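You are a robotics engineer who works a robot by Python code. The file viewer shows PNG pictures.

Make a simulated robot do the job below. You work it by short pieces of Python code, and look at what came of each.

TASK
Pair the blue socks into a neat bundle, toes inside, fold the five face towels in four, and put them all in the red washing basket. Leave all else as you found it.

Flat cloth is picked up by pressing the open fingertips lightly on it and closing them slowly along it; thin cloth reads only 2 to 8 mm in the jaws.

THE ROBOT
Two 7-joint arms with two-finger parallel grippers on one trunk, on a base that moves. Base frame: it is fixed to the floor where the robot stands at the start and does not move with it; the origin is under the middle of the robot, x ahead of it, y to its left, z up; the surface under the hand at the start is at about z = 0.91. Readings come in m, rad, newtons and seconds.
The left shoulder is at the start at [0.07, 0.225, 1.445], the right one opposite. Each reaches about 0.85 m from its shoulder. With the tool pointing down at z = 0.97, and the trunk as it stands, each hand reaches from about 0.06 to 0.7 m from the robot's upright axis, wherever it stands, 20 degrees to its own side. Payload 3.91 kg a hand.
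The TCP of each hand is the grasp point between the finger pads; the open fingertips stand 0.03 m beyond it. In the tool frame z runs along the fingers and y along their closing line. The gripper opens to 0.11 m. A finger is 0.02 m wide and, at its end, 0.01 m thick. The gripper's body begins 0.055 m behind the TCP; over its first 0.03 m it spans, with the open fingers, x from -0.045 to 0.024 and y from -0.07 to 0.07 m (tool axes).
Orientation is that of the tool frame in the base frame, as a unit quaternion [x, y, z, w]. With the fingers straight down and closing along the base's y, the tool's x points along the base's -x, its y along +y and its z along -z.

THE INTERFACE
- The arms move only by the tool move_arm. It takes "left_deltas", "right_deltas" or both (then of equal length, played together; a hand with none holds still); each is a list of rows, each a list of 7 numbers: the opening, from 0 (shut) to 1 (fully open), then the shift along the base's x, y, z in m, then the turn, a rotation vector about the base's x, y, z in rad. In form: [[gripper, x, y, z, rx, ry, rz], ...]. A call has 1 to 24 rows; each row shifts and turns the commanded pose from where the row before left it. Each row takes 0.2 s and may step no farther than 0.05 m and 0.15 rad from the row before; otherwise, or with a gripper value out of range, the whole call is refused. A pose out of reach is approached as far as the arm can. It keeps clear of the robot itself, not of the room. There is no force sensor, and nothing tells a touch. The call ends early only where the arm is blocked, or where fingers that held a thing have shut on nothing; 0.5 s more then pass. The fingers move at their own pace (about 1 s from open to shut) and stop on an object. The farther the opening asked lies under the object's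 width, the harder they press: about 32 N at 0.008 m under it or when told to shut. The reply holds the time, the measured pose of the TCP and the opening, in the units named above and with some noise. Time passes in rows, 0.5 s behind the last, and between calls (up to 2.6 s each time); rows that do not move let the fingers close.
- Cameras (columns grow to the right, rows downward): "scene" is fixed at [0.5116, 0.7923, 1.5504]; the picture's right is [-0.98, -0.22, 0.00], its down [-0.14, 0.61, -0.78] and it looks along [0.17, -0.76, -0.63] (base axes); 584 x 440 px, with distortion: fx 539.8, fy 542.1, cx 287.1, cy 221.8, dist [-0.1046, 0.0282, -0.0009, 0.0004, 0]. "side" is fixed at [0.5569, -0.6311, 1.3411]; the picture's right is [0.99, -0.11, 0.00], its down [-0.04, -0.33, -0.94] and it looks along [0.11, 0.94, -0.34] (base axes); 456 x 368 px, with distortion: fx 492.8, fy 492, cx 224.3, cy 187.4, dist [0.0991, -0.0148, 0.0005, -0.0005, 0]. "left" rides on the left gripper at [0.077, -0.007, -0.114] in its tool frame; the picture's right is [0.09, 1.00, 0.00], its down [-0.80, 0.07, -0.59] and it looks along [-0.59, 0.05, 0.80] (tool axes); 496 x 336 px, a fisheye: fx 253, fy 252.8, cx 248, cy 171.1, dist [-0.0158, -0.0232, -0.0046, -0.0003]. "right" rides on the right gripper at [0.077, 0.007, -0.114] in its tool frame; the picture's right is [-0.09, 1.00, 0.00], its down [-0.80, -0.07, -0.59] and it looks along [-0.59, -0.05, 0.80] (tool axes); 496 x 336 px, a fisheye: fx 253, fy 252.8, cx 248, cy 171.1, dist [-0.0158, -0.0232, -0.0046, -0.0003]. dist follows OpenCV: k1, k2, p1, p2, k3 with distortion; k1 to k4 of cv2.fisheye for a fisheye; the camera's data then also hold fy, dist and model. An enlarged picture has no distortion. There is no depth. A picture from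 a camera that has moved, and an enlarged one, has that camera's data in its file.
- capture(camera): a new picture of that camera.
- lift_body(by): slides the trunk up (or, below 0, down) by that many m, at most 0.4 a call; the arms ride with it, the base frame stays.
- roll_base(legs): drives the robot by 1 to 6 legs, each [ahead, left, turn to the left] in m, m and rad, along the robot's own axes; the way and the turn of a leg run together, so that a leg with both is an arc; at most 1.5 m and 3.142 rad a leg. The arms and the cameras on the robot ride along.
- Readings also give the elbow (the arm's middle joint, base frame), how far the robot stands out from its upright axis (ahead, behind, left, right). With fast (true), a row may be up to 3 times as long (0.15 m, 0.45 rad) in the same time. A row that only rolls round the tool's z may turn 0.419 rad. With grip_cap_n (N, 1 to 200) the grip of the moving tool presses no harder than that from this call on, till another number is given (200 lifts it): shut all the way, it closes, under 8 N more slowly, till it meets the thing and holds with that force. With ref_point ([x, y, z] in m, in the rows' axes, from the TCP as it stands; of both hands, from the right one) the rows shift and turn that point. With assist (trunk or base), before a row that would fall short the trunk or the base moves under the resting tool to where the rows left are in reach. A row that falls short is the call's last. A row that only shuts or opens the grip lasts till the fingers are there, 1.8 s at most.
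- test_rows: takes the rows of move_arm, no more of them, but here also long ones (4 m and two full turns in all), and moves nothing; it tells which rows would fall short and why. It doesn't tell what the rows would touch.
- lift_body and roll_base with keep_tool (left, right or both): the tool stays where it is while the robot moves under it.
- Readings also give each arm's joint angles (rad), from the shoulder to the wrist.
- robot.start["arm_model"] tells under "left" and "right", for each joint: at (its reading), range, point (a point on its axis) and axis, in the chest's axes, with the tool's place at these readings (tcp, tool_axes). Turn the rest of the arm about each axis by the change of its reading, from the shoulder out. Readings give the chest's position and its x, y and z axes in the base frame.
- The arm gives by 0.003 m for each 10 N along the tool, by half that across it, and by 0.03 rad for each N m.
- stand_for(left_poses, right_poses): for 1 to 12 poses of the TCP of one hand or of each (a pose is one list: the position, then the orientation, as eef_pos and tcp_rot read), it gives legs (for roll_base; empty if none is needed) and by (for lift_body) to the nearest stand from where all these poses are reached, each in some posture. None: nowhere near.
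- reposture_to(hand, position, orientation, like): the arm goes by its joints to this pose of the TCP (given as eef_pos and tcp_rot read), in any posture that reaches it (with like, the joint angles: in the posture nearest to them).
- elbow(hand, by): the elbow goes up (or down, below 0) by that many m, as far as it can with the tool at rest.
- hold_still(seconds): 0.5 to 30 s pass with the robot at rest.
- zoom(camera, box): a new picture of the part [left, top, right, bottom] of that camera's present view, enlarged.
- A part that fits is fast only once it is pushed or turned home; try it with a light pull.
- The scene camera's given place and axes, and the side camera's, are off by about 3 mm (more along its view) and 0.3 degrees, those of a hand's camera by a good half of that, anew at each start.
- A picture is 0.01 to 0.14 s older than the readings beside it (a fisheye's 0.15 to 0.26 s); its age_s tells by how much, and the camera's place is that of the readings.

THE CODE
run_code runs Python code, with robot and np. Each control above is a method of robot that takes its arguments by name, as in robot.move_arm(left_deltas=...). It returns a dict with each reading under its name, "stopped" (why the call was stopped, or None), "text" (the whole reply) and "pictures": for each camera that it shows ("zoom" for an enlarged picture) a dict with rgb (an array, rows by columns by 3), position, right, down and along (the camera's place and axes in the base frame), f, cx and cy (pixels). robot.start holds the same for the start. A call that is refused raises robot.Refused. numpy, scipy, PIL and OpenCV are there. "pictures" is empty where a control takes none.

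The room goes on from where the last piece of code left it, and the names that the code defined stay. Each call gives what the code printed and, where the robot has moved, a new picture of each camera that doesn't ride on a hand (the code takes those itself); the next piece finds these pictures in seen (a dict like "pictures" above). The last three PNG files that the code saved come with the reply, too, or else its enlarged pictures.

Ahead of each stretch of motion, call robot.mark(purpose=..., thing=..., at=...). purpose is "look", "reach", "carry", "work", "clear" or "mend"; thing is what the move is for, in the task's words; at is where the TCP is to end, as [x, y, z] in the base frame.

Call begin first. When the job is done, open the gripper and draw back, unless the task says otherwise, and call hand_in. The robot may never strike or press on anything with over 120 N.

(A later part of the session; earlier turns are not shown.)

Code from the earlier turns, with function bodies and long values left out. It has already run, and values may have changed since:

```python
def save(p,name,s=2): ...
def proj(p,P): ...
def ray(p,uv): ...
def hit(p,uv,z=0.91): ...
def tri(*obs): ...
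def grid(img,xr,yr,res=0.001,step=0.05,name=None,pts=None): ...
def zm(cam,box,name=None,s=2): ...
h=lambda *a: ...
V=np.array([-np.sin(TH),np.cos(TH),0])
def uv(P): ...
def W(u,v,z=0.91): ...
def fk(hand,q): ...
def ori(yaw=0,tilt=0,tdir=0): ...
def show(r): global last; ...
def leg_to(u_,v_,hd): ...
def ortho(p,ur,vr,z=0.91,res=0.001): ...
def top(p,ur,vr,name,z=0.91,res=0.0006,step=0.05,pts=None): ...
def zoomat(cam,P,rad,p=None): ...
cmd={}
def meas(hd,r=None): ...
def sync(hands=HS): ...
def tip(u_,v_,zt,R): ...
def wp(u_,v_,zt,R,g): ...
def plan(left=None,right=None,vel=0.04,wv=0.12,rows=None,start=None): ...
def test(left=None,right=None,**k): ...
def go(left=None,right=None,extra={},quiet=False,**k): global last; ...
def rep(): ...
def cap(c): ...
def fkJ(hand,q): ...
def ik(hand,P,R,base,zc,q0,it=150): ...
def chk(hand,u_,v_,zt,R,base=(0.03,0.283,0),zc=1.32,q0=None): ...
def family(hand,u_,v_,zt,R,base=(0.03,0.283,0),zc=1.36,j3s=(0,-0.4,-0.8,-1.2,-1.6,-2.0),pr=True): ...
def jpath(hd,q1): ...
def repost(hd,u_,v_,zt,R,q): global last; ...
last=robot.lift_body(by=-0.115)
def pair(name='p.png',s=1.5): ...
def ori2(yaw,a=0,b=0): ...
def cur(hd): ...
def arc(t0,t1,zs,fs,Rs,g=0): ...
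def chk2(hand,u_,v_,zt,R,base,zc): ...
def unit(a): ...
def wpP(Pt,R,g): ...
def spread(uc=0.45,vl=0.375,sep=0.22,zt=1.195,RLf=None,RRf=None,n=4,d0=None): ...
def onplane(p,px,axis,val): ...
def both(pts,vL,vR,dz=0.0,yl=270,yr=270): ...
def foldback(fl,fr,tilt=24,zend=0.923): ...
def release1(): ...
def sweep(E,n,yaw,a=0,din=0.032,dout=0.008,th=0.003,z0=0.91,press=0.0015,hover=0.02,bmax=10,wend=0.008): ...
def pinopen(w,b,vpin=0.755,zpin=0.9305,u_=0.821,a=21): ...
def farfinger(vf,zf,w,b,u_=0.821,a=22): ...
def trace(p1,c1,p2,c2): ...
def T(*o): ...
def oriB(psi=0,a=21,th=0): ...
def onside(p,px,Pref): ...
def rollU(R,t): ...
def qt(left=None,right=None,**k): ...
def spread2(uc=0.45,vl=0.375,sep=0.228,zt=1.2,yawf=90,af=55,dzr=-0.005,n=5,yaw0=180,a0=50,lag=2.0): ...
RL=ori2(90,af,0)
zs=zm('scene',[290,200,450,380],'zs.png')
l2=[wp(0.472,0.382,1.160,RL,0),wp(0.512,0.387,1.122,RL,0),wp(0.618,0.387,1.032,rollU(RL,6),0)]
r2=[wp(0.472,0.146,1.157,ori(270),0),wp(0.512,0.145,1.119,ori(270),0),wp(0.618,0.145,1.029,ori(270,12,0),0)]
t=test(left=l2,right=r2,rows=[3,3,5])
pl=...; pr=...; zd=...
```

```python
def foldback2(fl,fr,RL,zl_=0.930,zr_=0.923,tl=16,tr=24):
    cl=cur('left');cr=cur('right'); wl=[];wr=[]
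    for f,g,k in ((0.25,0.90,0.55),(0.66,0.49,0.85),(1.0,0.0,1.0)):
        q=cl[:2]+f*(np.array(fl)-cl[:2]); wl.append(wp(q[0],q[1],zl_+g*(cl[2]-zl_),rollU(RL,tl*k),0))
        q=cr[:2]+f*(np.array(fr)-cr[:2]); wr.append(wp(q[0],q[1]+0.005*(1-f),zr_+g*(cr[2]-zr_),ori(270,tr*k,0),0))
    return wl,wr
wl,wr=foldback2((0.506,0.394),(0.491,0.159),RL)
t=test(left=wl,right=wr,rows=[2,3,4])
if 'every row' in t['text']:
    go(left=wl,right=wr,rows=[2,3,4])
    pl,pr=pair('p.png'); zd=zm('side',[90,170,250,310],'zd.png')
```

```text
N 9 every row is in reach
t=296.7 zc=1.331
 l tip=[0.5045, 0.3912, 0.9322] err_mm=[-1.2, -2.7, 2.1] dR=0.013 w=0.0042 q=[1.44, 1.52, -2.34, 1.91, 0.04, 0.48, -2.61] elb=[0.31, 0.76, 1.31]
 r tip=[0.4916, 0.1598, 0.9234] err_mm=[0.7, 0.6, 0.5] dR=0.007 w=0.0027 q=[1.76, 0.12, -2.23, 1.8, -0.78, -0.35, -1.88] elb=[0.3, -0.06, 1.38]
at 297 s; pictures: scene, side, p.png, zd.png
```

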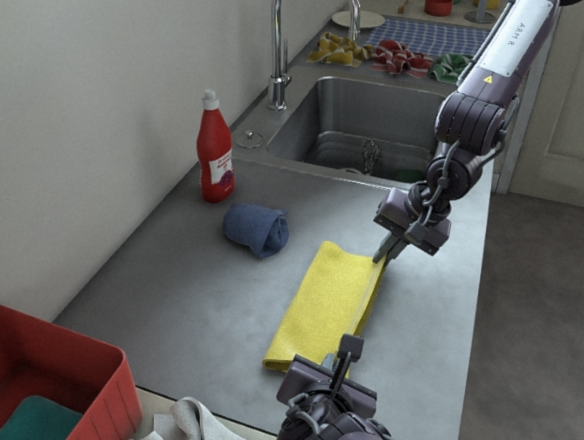

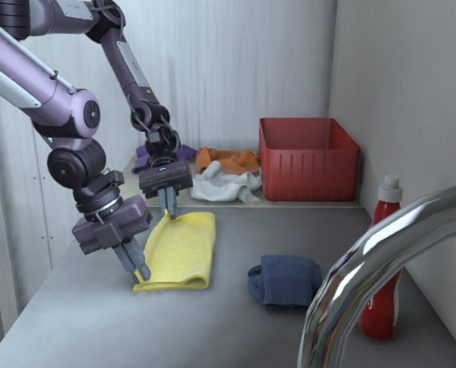

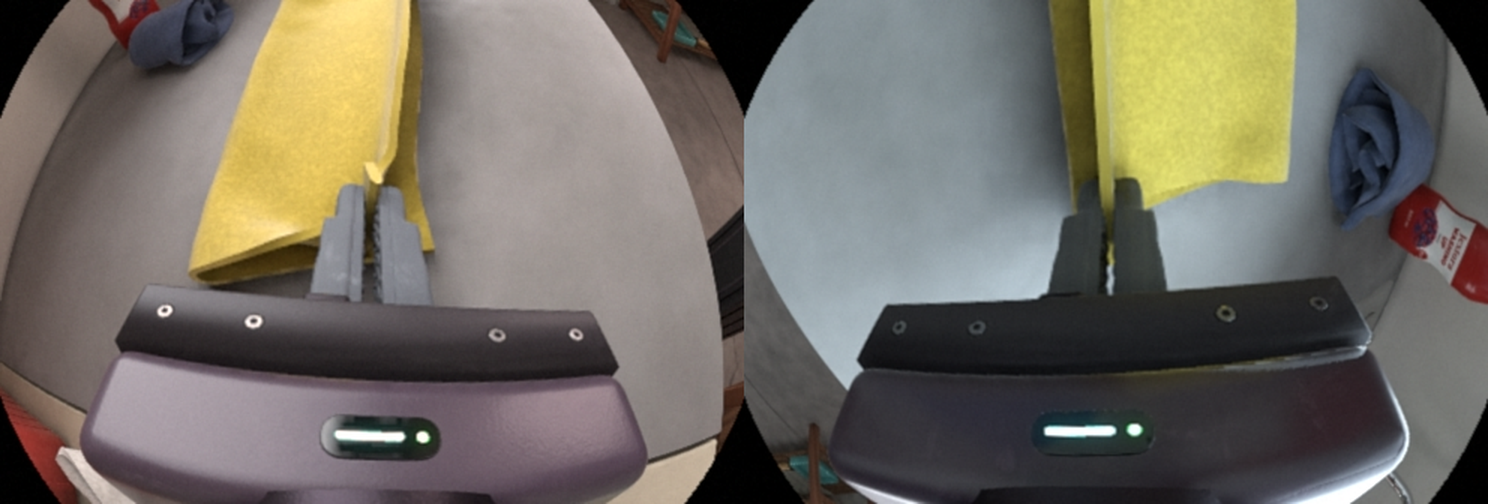

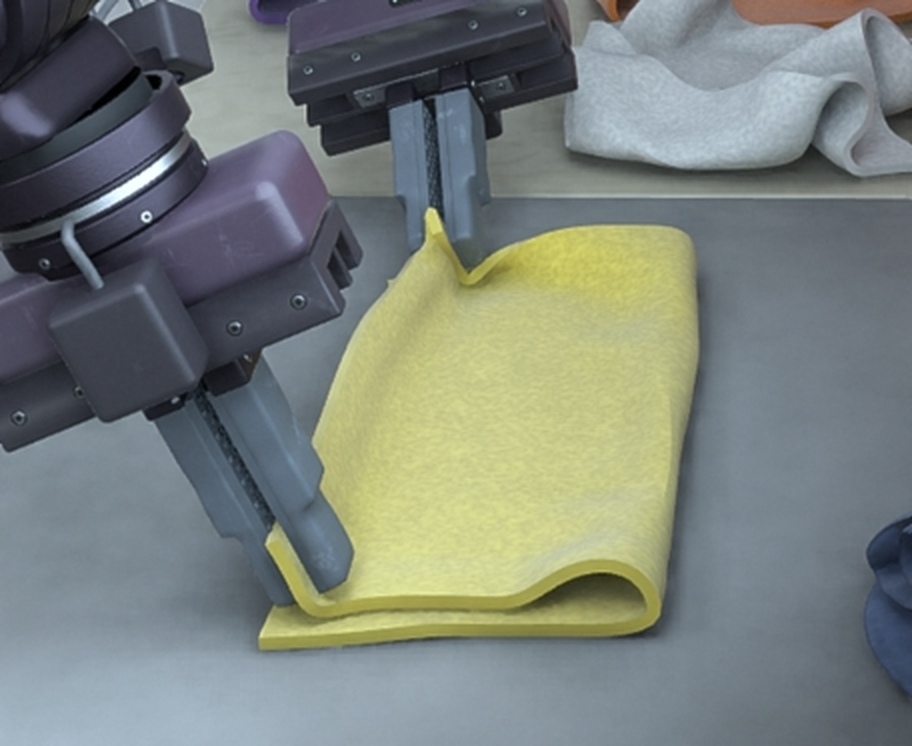

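```python
cl=cur('left');cr=cur('right'); RLe=cmd['left'][1]
wl=[wp(cl[0]-0.002,cl[1]+0.006,0.937,RLe,0.036),wp(cl[0]-0.006,cl[1]+0.022,0.962,rollU(ori2(92,52,0),12),0.048),wp(0.525,0.425,0.995,ori2(130,32,0),0.048),wp(0.55,0.41,0.975,ori2(177,21,3),0.046)]
wr=[wp(cr[0]-0.005,cr[1],0.932,ori(270,24,0),0.036),wp(cr[0]-0.016,cr[1],0.96,ori(270,20,0),0.048),wp(0.485,0.125,1.03,ori2(266,35,0),0.048),wp(0.50,0.11,1.075,ori2(262,70,0),0.048)]
t=test(left=wl,right=wr,rows=[3,2,6,6])
if 'every row' in t['text']:
    robot.mark(purpose='clear',thing='yellow face towel',at=wl[-1][0].tolist())
    go(left=wl,right=wr,rows=[3,2,6,6])
    pl,pr=pair('p.png'); zd=zm('side',[90,170,250,310],'zd.png'); ps=cap('scene'); top(ps,(0.42,0.70),(0.08,0.48),'t.png',z=0.917,res=0.0004)
```

```text
N 17 every row is in reach
t=301.4 zc=1.331
 l tip=[0.5483, 0.409, 0.9742] err_mm=[-1.8, -0.9, -0.9] dR=0.006 w=0.0450 q=[1.47, 1.25, -1.76, 2.19, -1.15, -0.52, -0.44] elb=[0.38, 0.71, 1.32]
 r tip=[0.5001, 0.1088, 1.0749] err_mm=[0.2, -1.2, -0.1] dR=0.004 w=0.0477 q=[1.48, 0.82, -1.89, 1.56, -0.3, 0.92, -2.18] elb=[0.16, -0.21, 1.31]
at 301 s; pictures: scene, side, p.png, zd.png, t.png
```

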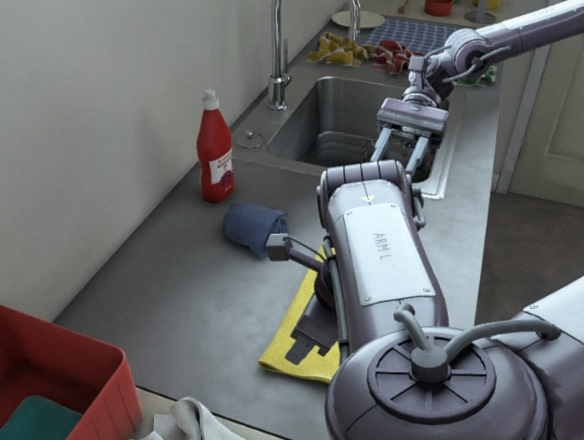

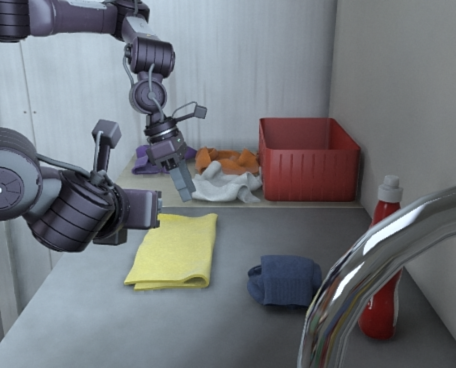

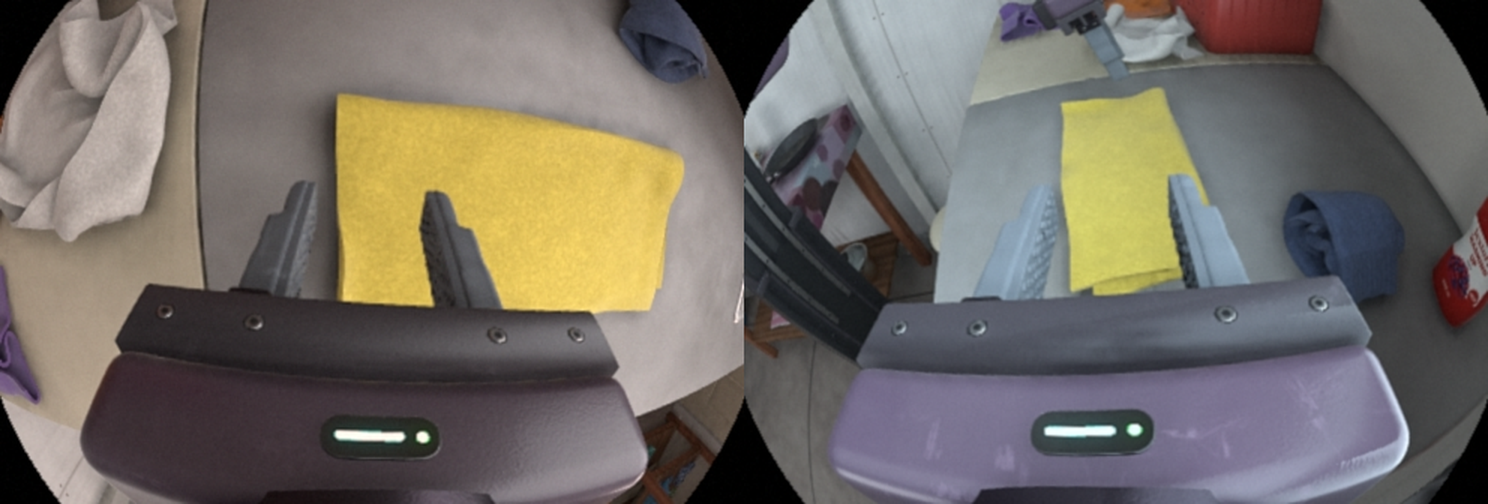

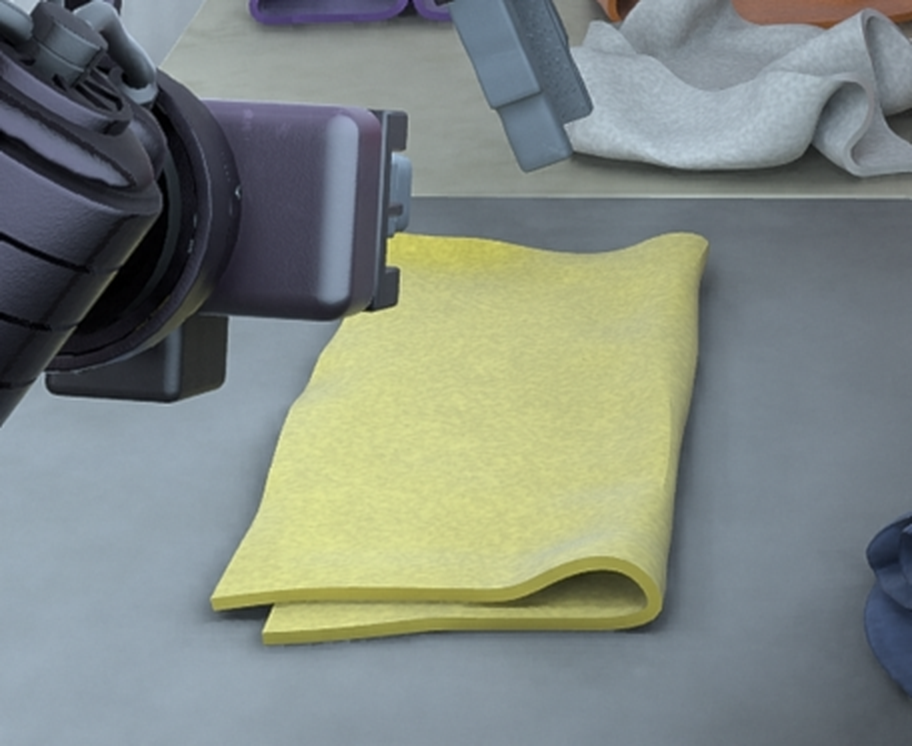

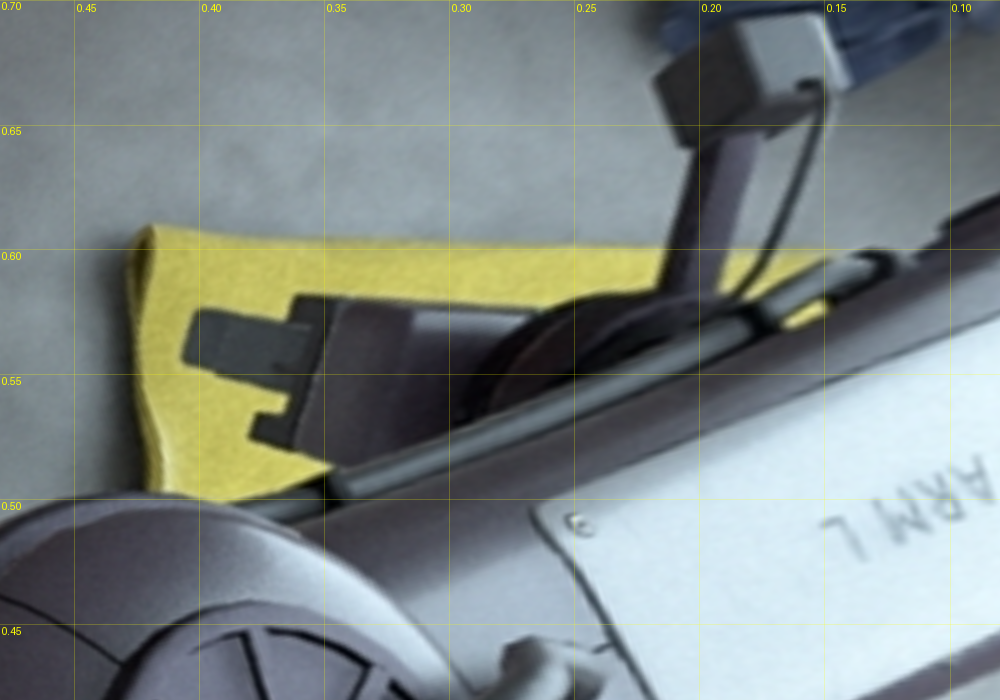

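```python
top(pl,(0.42,0.66),(0.08,0.48),'t.png',z=0.917,res=0.0004)
top(pr,(0.42,0.66),(0.08,0.48),'t2.png',z=0.917,res=0.0004)
print(uv(hit(zd,h(211,600),0.917)),uv(hit(zd,h(263,634),0.913)),uv(hit(zd,h(662,605),0.921)))
zl=zm('left',[190,40,330,210],'zl.png')
```

```text
[0.4583 0.1589 0.917 ] [0.4766 0.1457 0.913 ] [0.599  0.1503 0.921 ]
at 301 s; pictures: t.png, t2.png, zl.png
```

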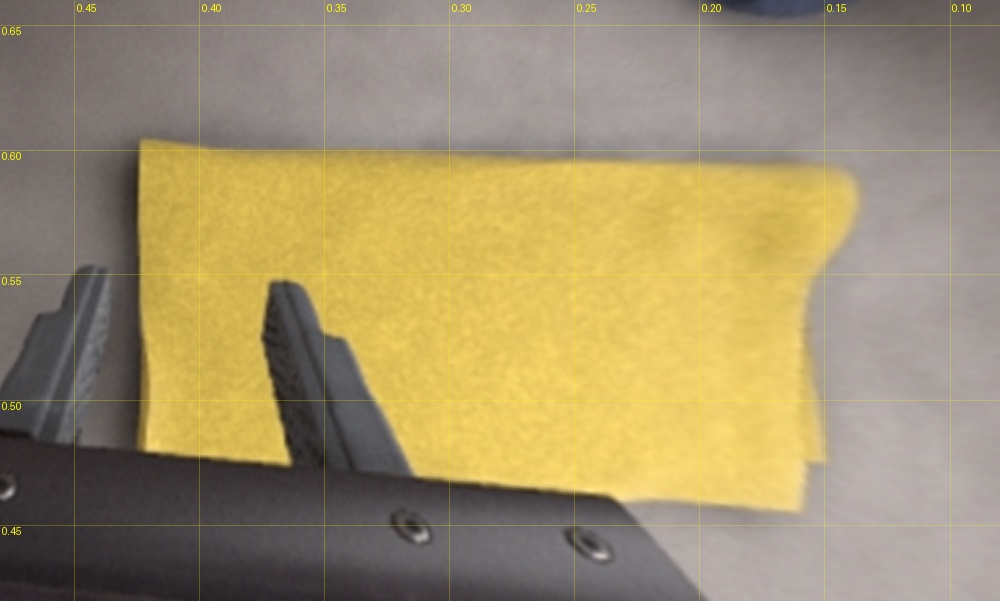

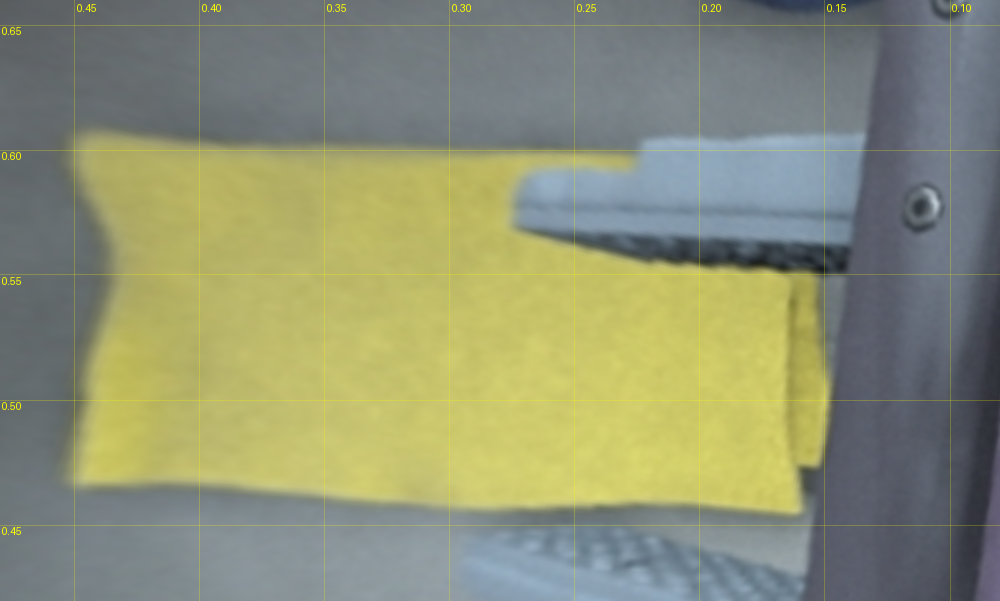

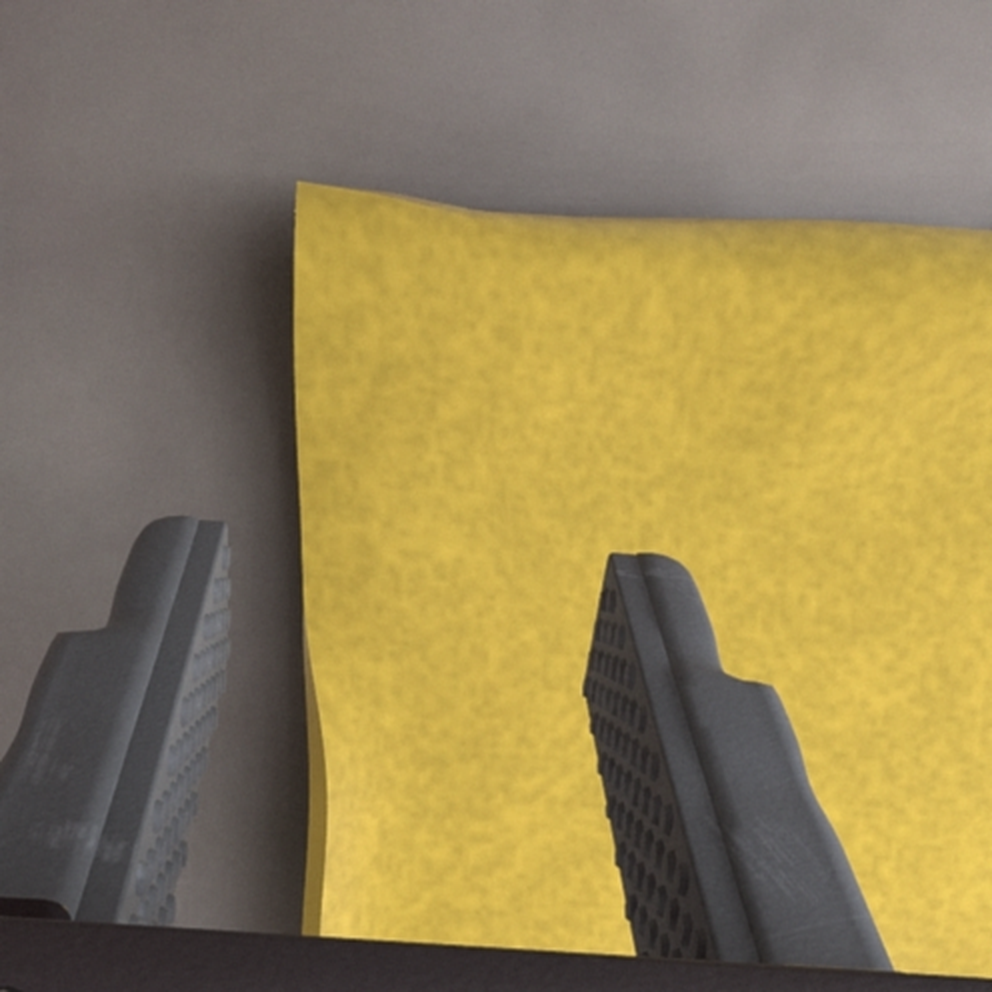

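```python
ws=sweep((0.541,0.423),(-0.02,-1),179,a=21,din=0.036,th=0.007)
t=test(left=ws)
assert 'every row' in t['text']
robot.mark(purpose='reach',thing='yellow face towel',at=ws[-1][0].tolist())
go(left=ws+[ws[-1]],rows=[2,2,3,4,1])
w=last['left_gripper_width']; assert 0.0055<w<0.016,w
c=cur('left')
up=[wp(c[0]+0.002,c[1]-0.012,0.99,ori2(180,21,4),0),wp(0.555,0.36,1.11,oriB(0,21,0),0),wp(0.60,0.39,1.23,oriB(0,21,0),0),wp(0.66,0.47,1.305,oriB(0,21,0),0)]
t=test(left=up,rows=[3,4,4,4])
if 'every row' in t['text']:
    robot.mark(purpose='carry',thing='yellow face towel',at=up[-1][0].tolist())
    go(left=up,rows=[3,4,4,4])
    pl,pr=pair('p.png')
```

```text
N 3 every row is in reach
t=309.0 zc=1.332
 l tip=[0.5393, 0.3902, 0.9183] err_mm=[-1.2, -0.7, 0.9] dR=0.008 w=0.0069 q=[1.35, 1.26, -1.87, 2.13, -0.78, -0.56, -0.63] elb=[0.38, 0.71, 1.3]
 r tip=[0.5, 0.1087, 1.075] err_mm=[0.1, -1.3, 0.0] dR=0.004 w=0.0477 q=[1.48, 0.82, -1.89, 1.55, -0.3, 0.92, -2.18] elb=[0.17, -0.21, 1.31]
N 15 every row is in reach
t=312.5 zc=1.331
 l tip=[0.6596, 0.4698, 1.3038] err_mm=[-0.4, 0.1, -1.2] dR=0.010 w=0.0060 q=[2.77, 0.88, -2.4, 1.68, -1.47, 0.39, -0.65] elb=[0.34, 0.66, 1.51]
 r tip=[0.5005, 0.109, 1.0748] err_mm=[0.6, -0.9, -0.2] dR=0.004 w=0.0477 q=[1.49, 0.82, -1.89, 1.56, -0.3, 0.92, -2.17] elb=[0.16, -0.21, 1.31]
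at 313 s; pictures: scene, side, p.png
```

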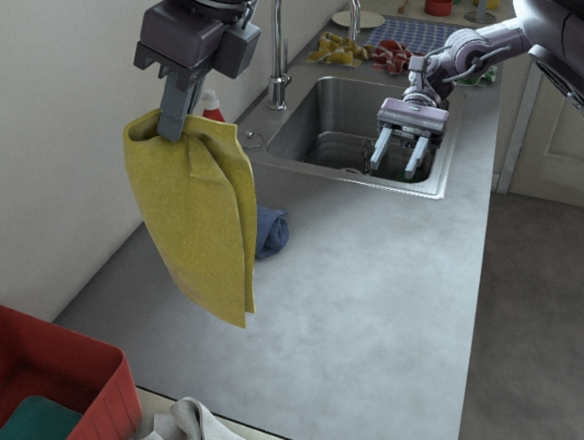

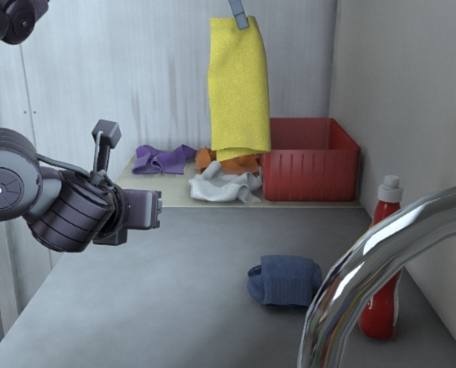

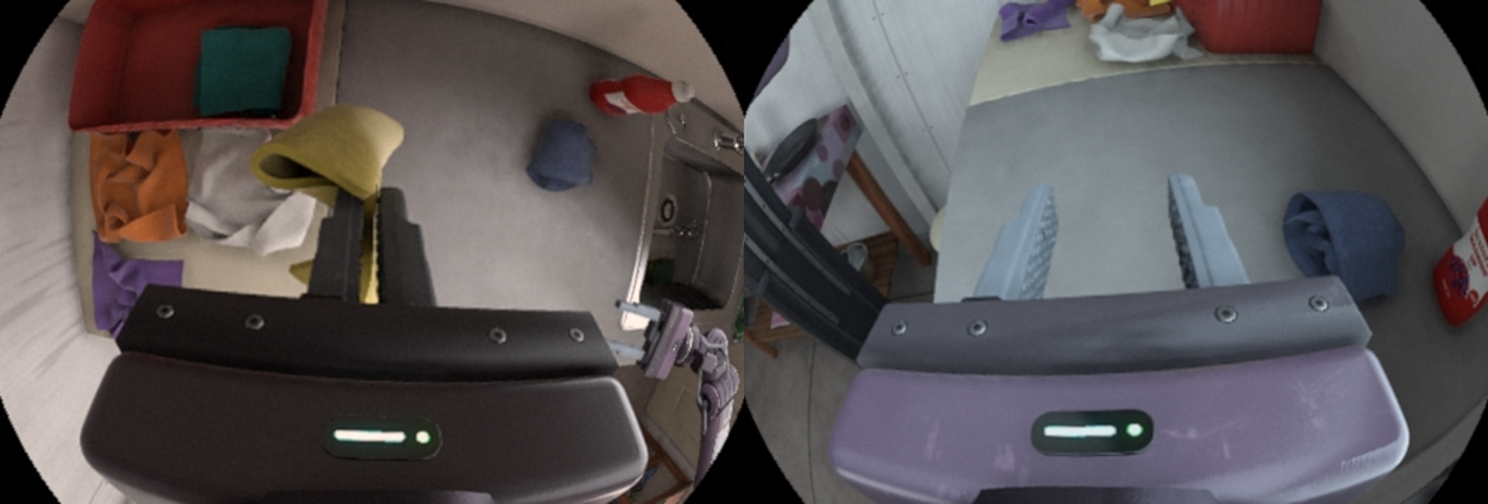

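```python
zs=zm('scene',[60,60,330,345],'zs.png'); zd=zm('side',[150,0,330,170],'zd.png'); zl=zm('left',[150,50,310,210],'zl.png')
```

```text
at 315 s; pictures: zs.png, zd.png, zl.png
```

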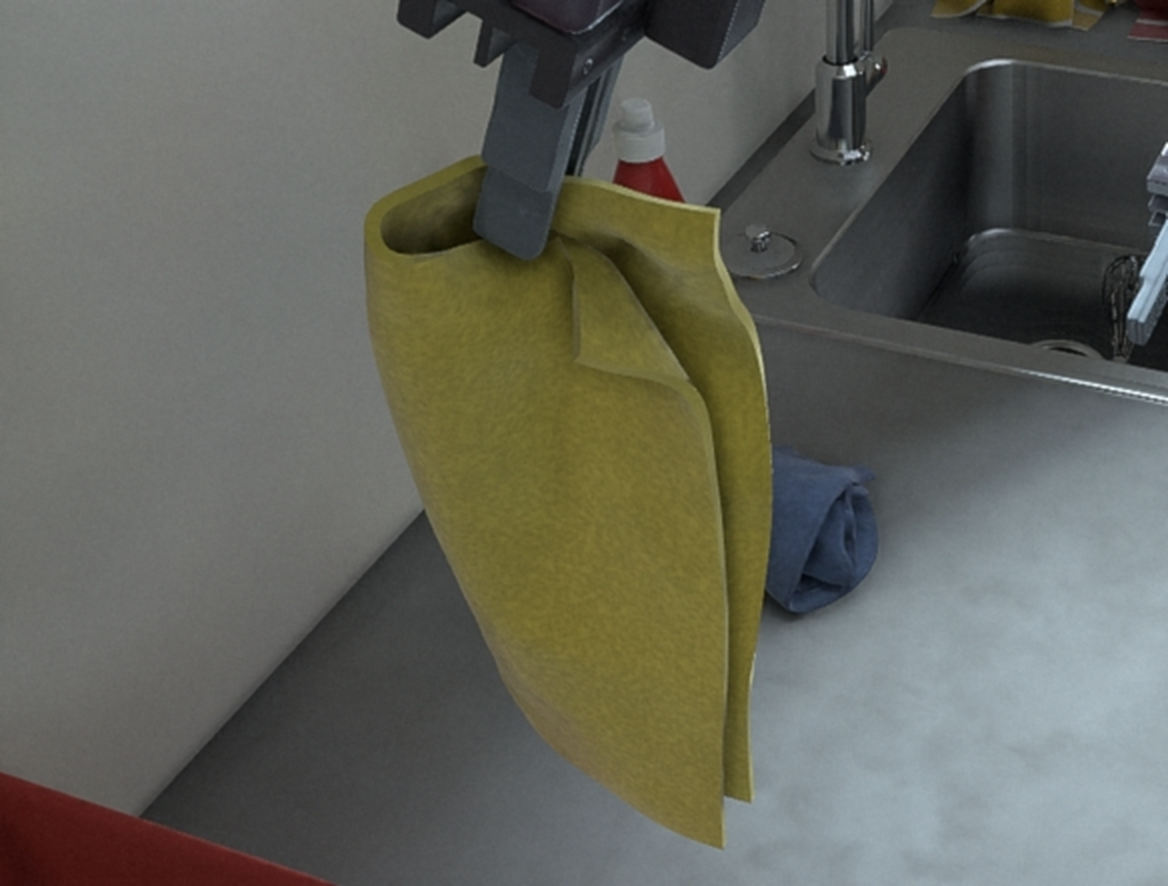

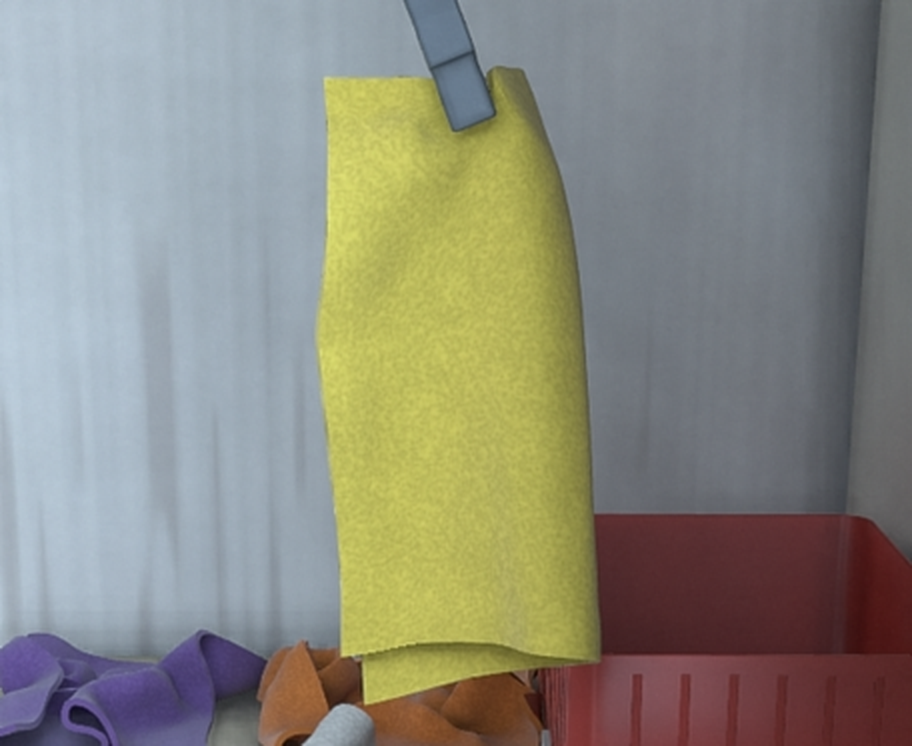

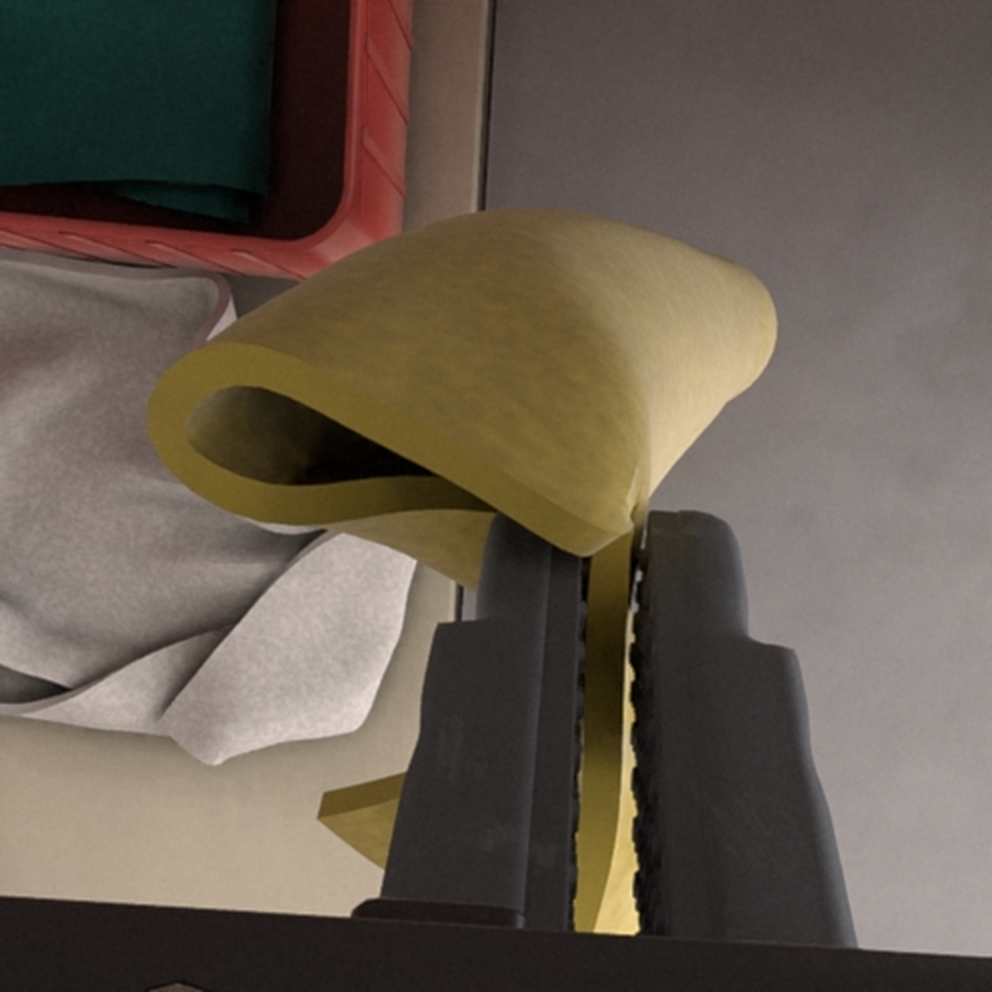

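```python
print('bot open -v layer'); T((zs,h(750,800)),(zd,h(341,656)))
print('bot open +v layer'); T((zs,h(722,848)),(zd,h(365,703)))
print('bot crease'); T((zs,h(510,700)),(zd,h(600,660)),(zl,h(775,320)))
T((zd,h(600,660)),(zl,h(775,320)))
print('top open'); T((zs,h(718,210)),(zd,h(324,76)))
print('top crease'); T((zs,h(368,225)),(zl,h(150,410)))
print('flop'); T((zs,h(578,360)),(zl,h(320,815)))
```

```text
bot open -v layer
[0.5994 0.4664 1.0605] [0.1 0.1]
bot open +v layer
[0.6104 0.4728 1.0348] [0.3 0.3]
bot crease
[0.7139 0.4316 1.0616] [16.  10.1 18.8]
[0.7107 0.4179 1.0717] [9.5 9.5]
top open
[0.5922 0.4772 1.3257] [1.2 1.2]
top crease
[0.6756 0.5182 1.3259] [2.3 2.3]
flop
[0.6221 0.5067 1.2868] [2.2 2.2]
at 315 s; pictures: none, as the robot has not moved
```

```python
lay=[wp(0.735,0.545,1.333,oriB(5,26,0),0),wp(0.795,0.645,1.315,oriB(10,29,-2),0),wp(0.812,0.722,1.228,oriB(13,25,-4),0),wp(0.816,0.75,1.18,oriB(13,23,-4),0),wp(0.818,0.80,1.122,oriB(9,22,-2),0),wp(0.819,0.853,1.062,oriB(4,22,-2),0)]
fb=[wp(0.82,0.835,1.028,oriB(2,22,-8),0),wp(0.82,0.80,0.99,oriB(0,21,-16),0),wp(0.82,0.757,0.938,oriB(0,21,-20),0)]
t=test(left=lay,rows=[4,4,4,3,3,3]); t2=test(left=lay+fb)
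if 'every row' in t['text'] and 'every row' in t2['text']:
    robot.mark(purpose='carry',thing='yellow face towel',at=lay[-1][0].tolist())
    go(left=lay,rows=[4,4,4,3,3,3])
    pl=cap('left'); save(pl,'l.png'); top(pl,(0.70,0.95),(0.56,0.94),'t.png',z=0.918,res=0.0004)
```

```text
N 21 left hand would fall short: row 20, 21 (row 20: joint 3 at its end (1 is at the shoulder); short by 0.018 m and 0.017 rad; another posture of the arm reaches the last pose; with assist the robot looks for a place from which the rows are in reach)
N 18 left hand would fall short: row 13, 16 (row 13: joint 3 at its end (1 is at the shoulder); short by 0.024 m and 0.017 rad; another posture of the arm reaches the last pose; with assist the robot looks for a place from which the rows are in reach)
at 315 s; pictures: scene, side
```

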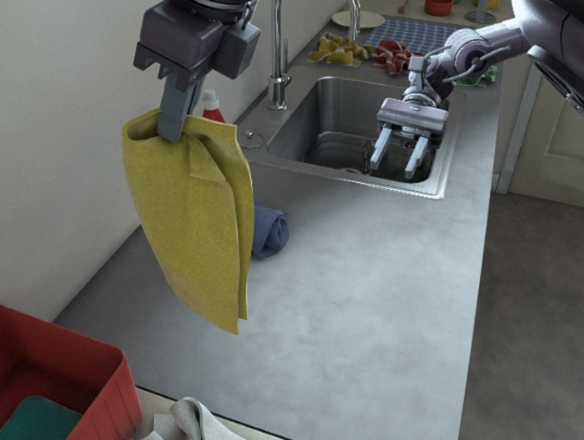

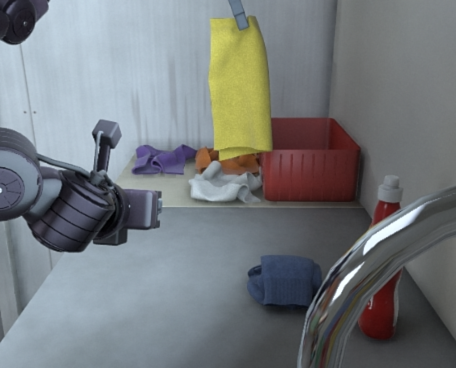

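```python
for th,a_ in ((-7,22),(-10,22),(-13,23),(-16,24)):
    lay=[wp(0.735,0.545,1.333,oriB(5,26,0),0),wp(0.795,0.645,1.315,oriB(10,29,-2),0),wp(0.812,0.722,1.228,oriB(13,25,-4),0),wp(0.816,0.75,1.18,oriB(13,23,-5),0),wp(0.818,0.80,1.122,oriB(9,a_,(th-5)/2),0),wp(0.819,0.853,1.062,oriB(4,a_,th),0)]
    fb=[wp(0.82,0.835,1.028,oriB(2,22,min(th,-12)),0),wp(0.82,0.80,0.99,oriB(0,21,-17),0),wp(0.82,0.757,0.938,oriB(0,21,-20),0)]
    a1=qt(left=lay,rows=[4,4,4,3,3,3]); a2=qt(left=lay+fb); print(th,a_,a1[:100],'|',a2[:100])
    if 'every row' in a1 and 'every row' in a2: break
else: raise SystemExit
robot.mark(purpose='carry',thing='yellow face towel',at=lay[-1][0].tolist())
go(left=lay,rows=[4,4,4,3,3,3])
pl=cap('left'); save(pl,'l.png'); top(pl,(0.70,0.95),(0.56,0.94),'t.png',z=0.918,res=0.0004)
```

```text
-7 22 left hand would fall short: row 21 (row 21: joint 3 at its end (1 is at the shoulder); short by 0.02 | left hand would fall short: row 13, 14 (row 13: joint 3 at its end (1 is at the shoulder); short by 
-10 22 left hand would fall short: row 21 (row 21: joint 3 at its end (1 is at the shoulder); short by 0.00 | left hand would fall short: row 14 (row 14: joint 3 at its end (1 is at the shoulder); short by 0.01
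-13 23 every row is in reach | every row is in reach
t=320.1 zc=1.331
 l tip=[0.8203, 0.8538, 1.061] err_mm=[1.3, 0.9, -1.0] dR=0.005 w=0.0045 q=[1.64, 0.89, -2.46, 0.23, -0.84, 0.6, -1.43] elb=[0.45, 0.63, 1.33]
 r tip=[0.5001, 0.109, 1.0748] err_mm=[0.2, -1.0, -0.2] dR=0.004 w=0.0477 q=[1.49, 0.82, -1.89, 1.56, -0.3, 0.92, -2.18] elb=[0.16, -0.21, 1.31]
at 320 s; pictures: scene, side, l.png, t.png
```

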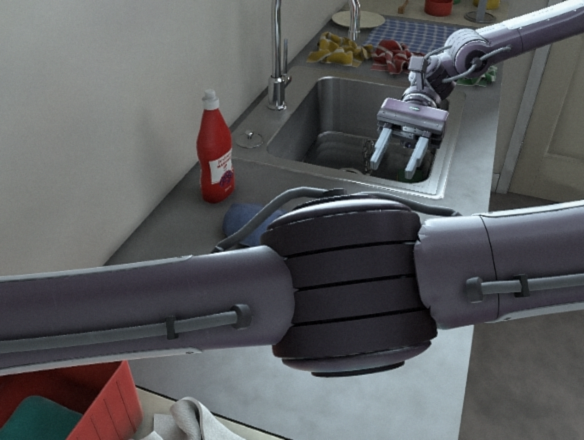

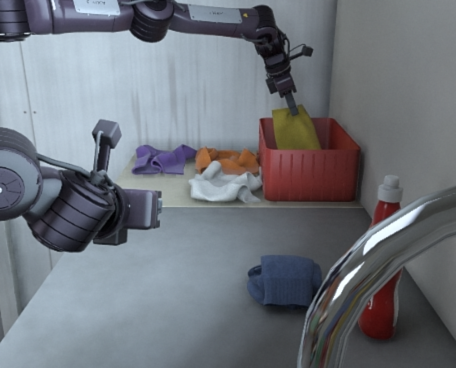

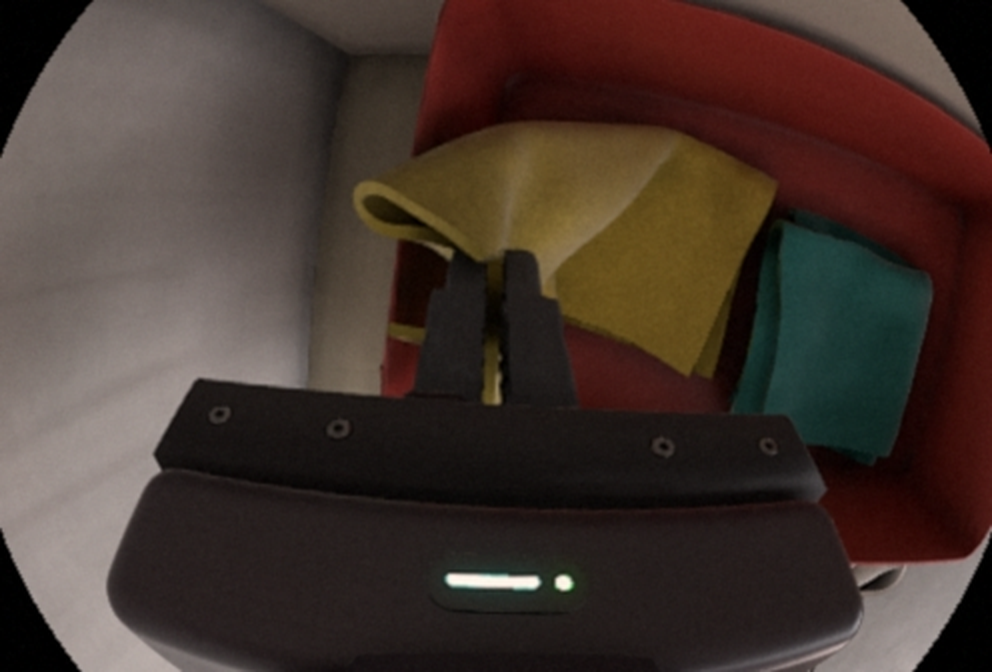

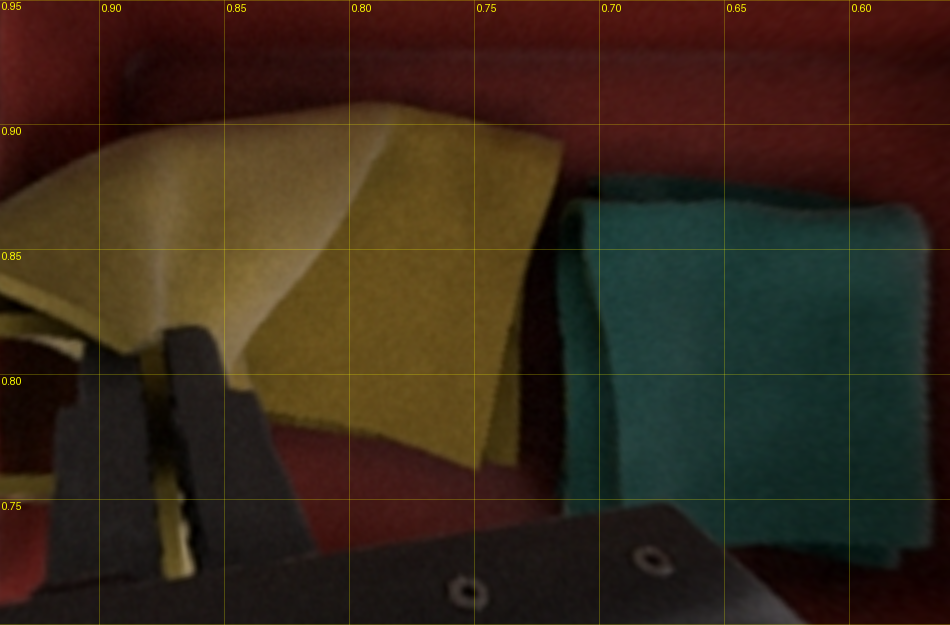

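```python
zl=zm('left',[150,50,310,210],'zl.png'); zd=zm('side',[245,85,345,165],'zd.png')
```

```text
at 320 s; pictures: zl.png, zd.png
```

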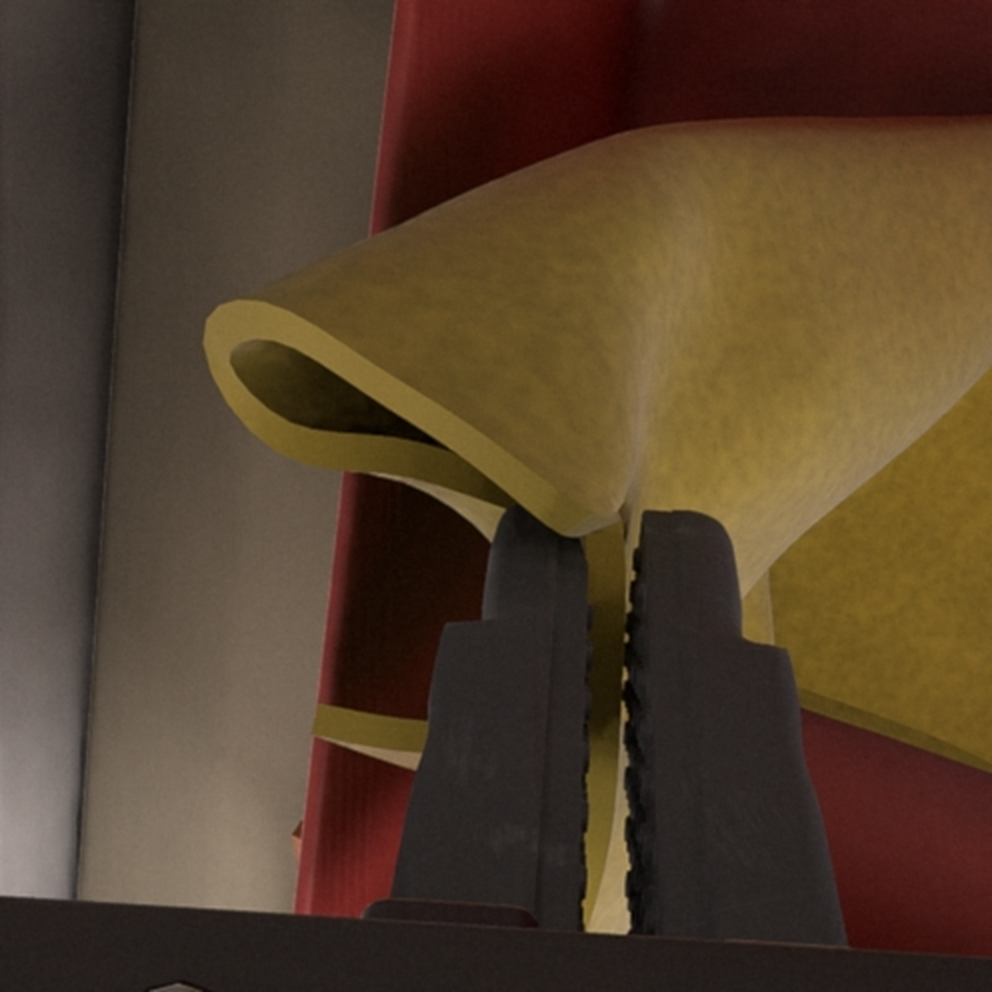

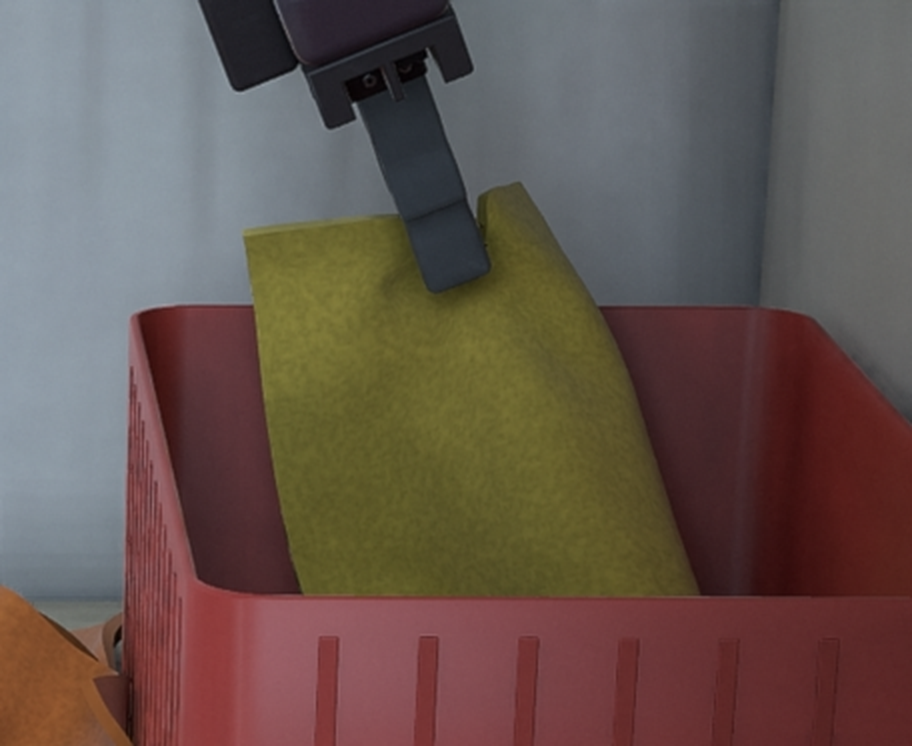

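```python
fb=[wp(0.832,0.832,1.028,oriB(-2,23,-16),0),wp(0.839,0.795,0.988,oriB(-9,23,-21),0),wp(0.839,0.750,0.937,oriB(-13,22,-24),0)]
t=test(left=fb,rows=[2,3,4])
if 'every row' in t['text']:
    robot.mark(purpose='work',thing='yellow face towel',at=fb[-1][0].tolist())
    go(left=fb,rows=[2,3,4])
    pl=cap('left'); save(pl,'l.png'); zl=zm('left',[100,30,330,230],'zl.png')
```

```text
N 9 every row is in reach
t=323.2 zc=1.332
 l tip=[0.8373, 0.7495, 0.9364] err_mm=[-1.7, -0.5, -0.6] dR=0.002 w=0.0045 q=[1.47, 0.95, -2.14, 0.68, -0.68, 0.03, -1.57] elb=[0.44, 0.64, 1.3]
 r tip=[0.5005, 0.1091, 1.0748] err_mm=[0.6, -0.8, -0.2] dR=0.004 w=0.0477 q=[1.48, 0.82, -1.89, 1.56, -0.3, 0.92, -2.18] elb=[0.16, -0.21, 1.31]
at 323 s; pictures: scene, side, l.png, zl.png
```

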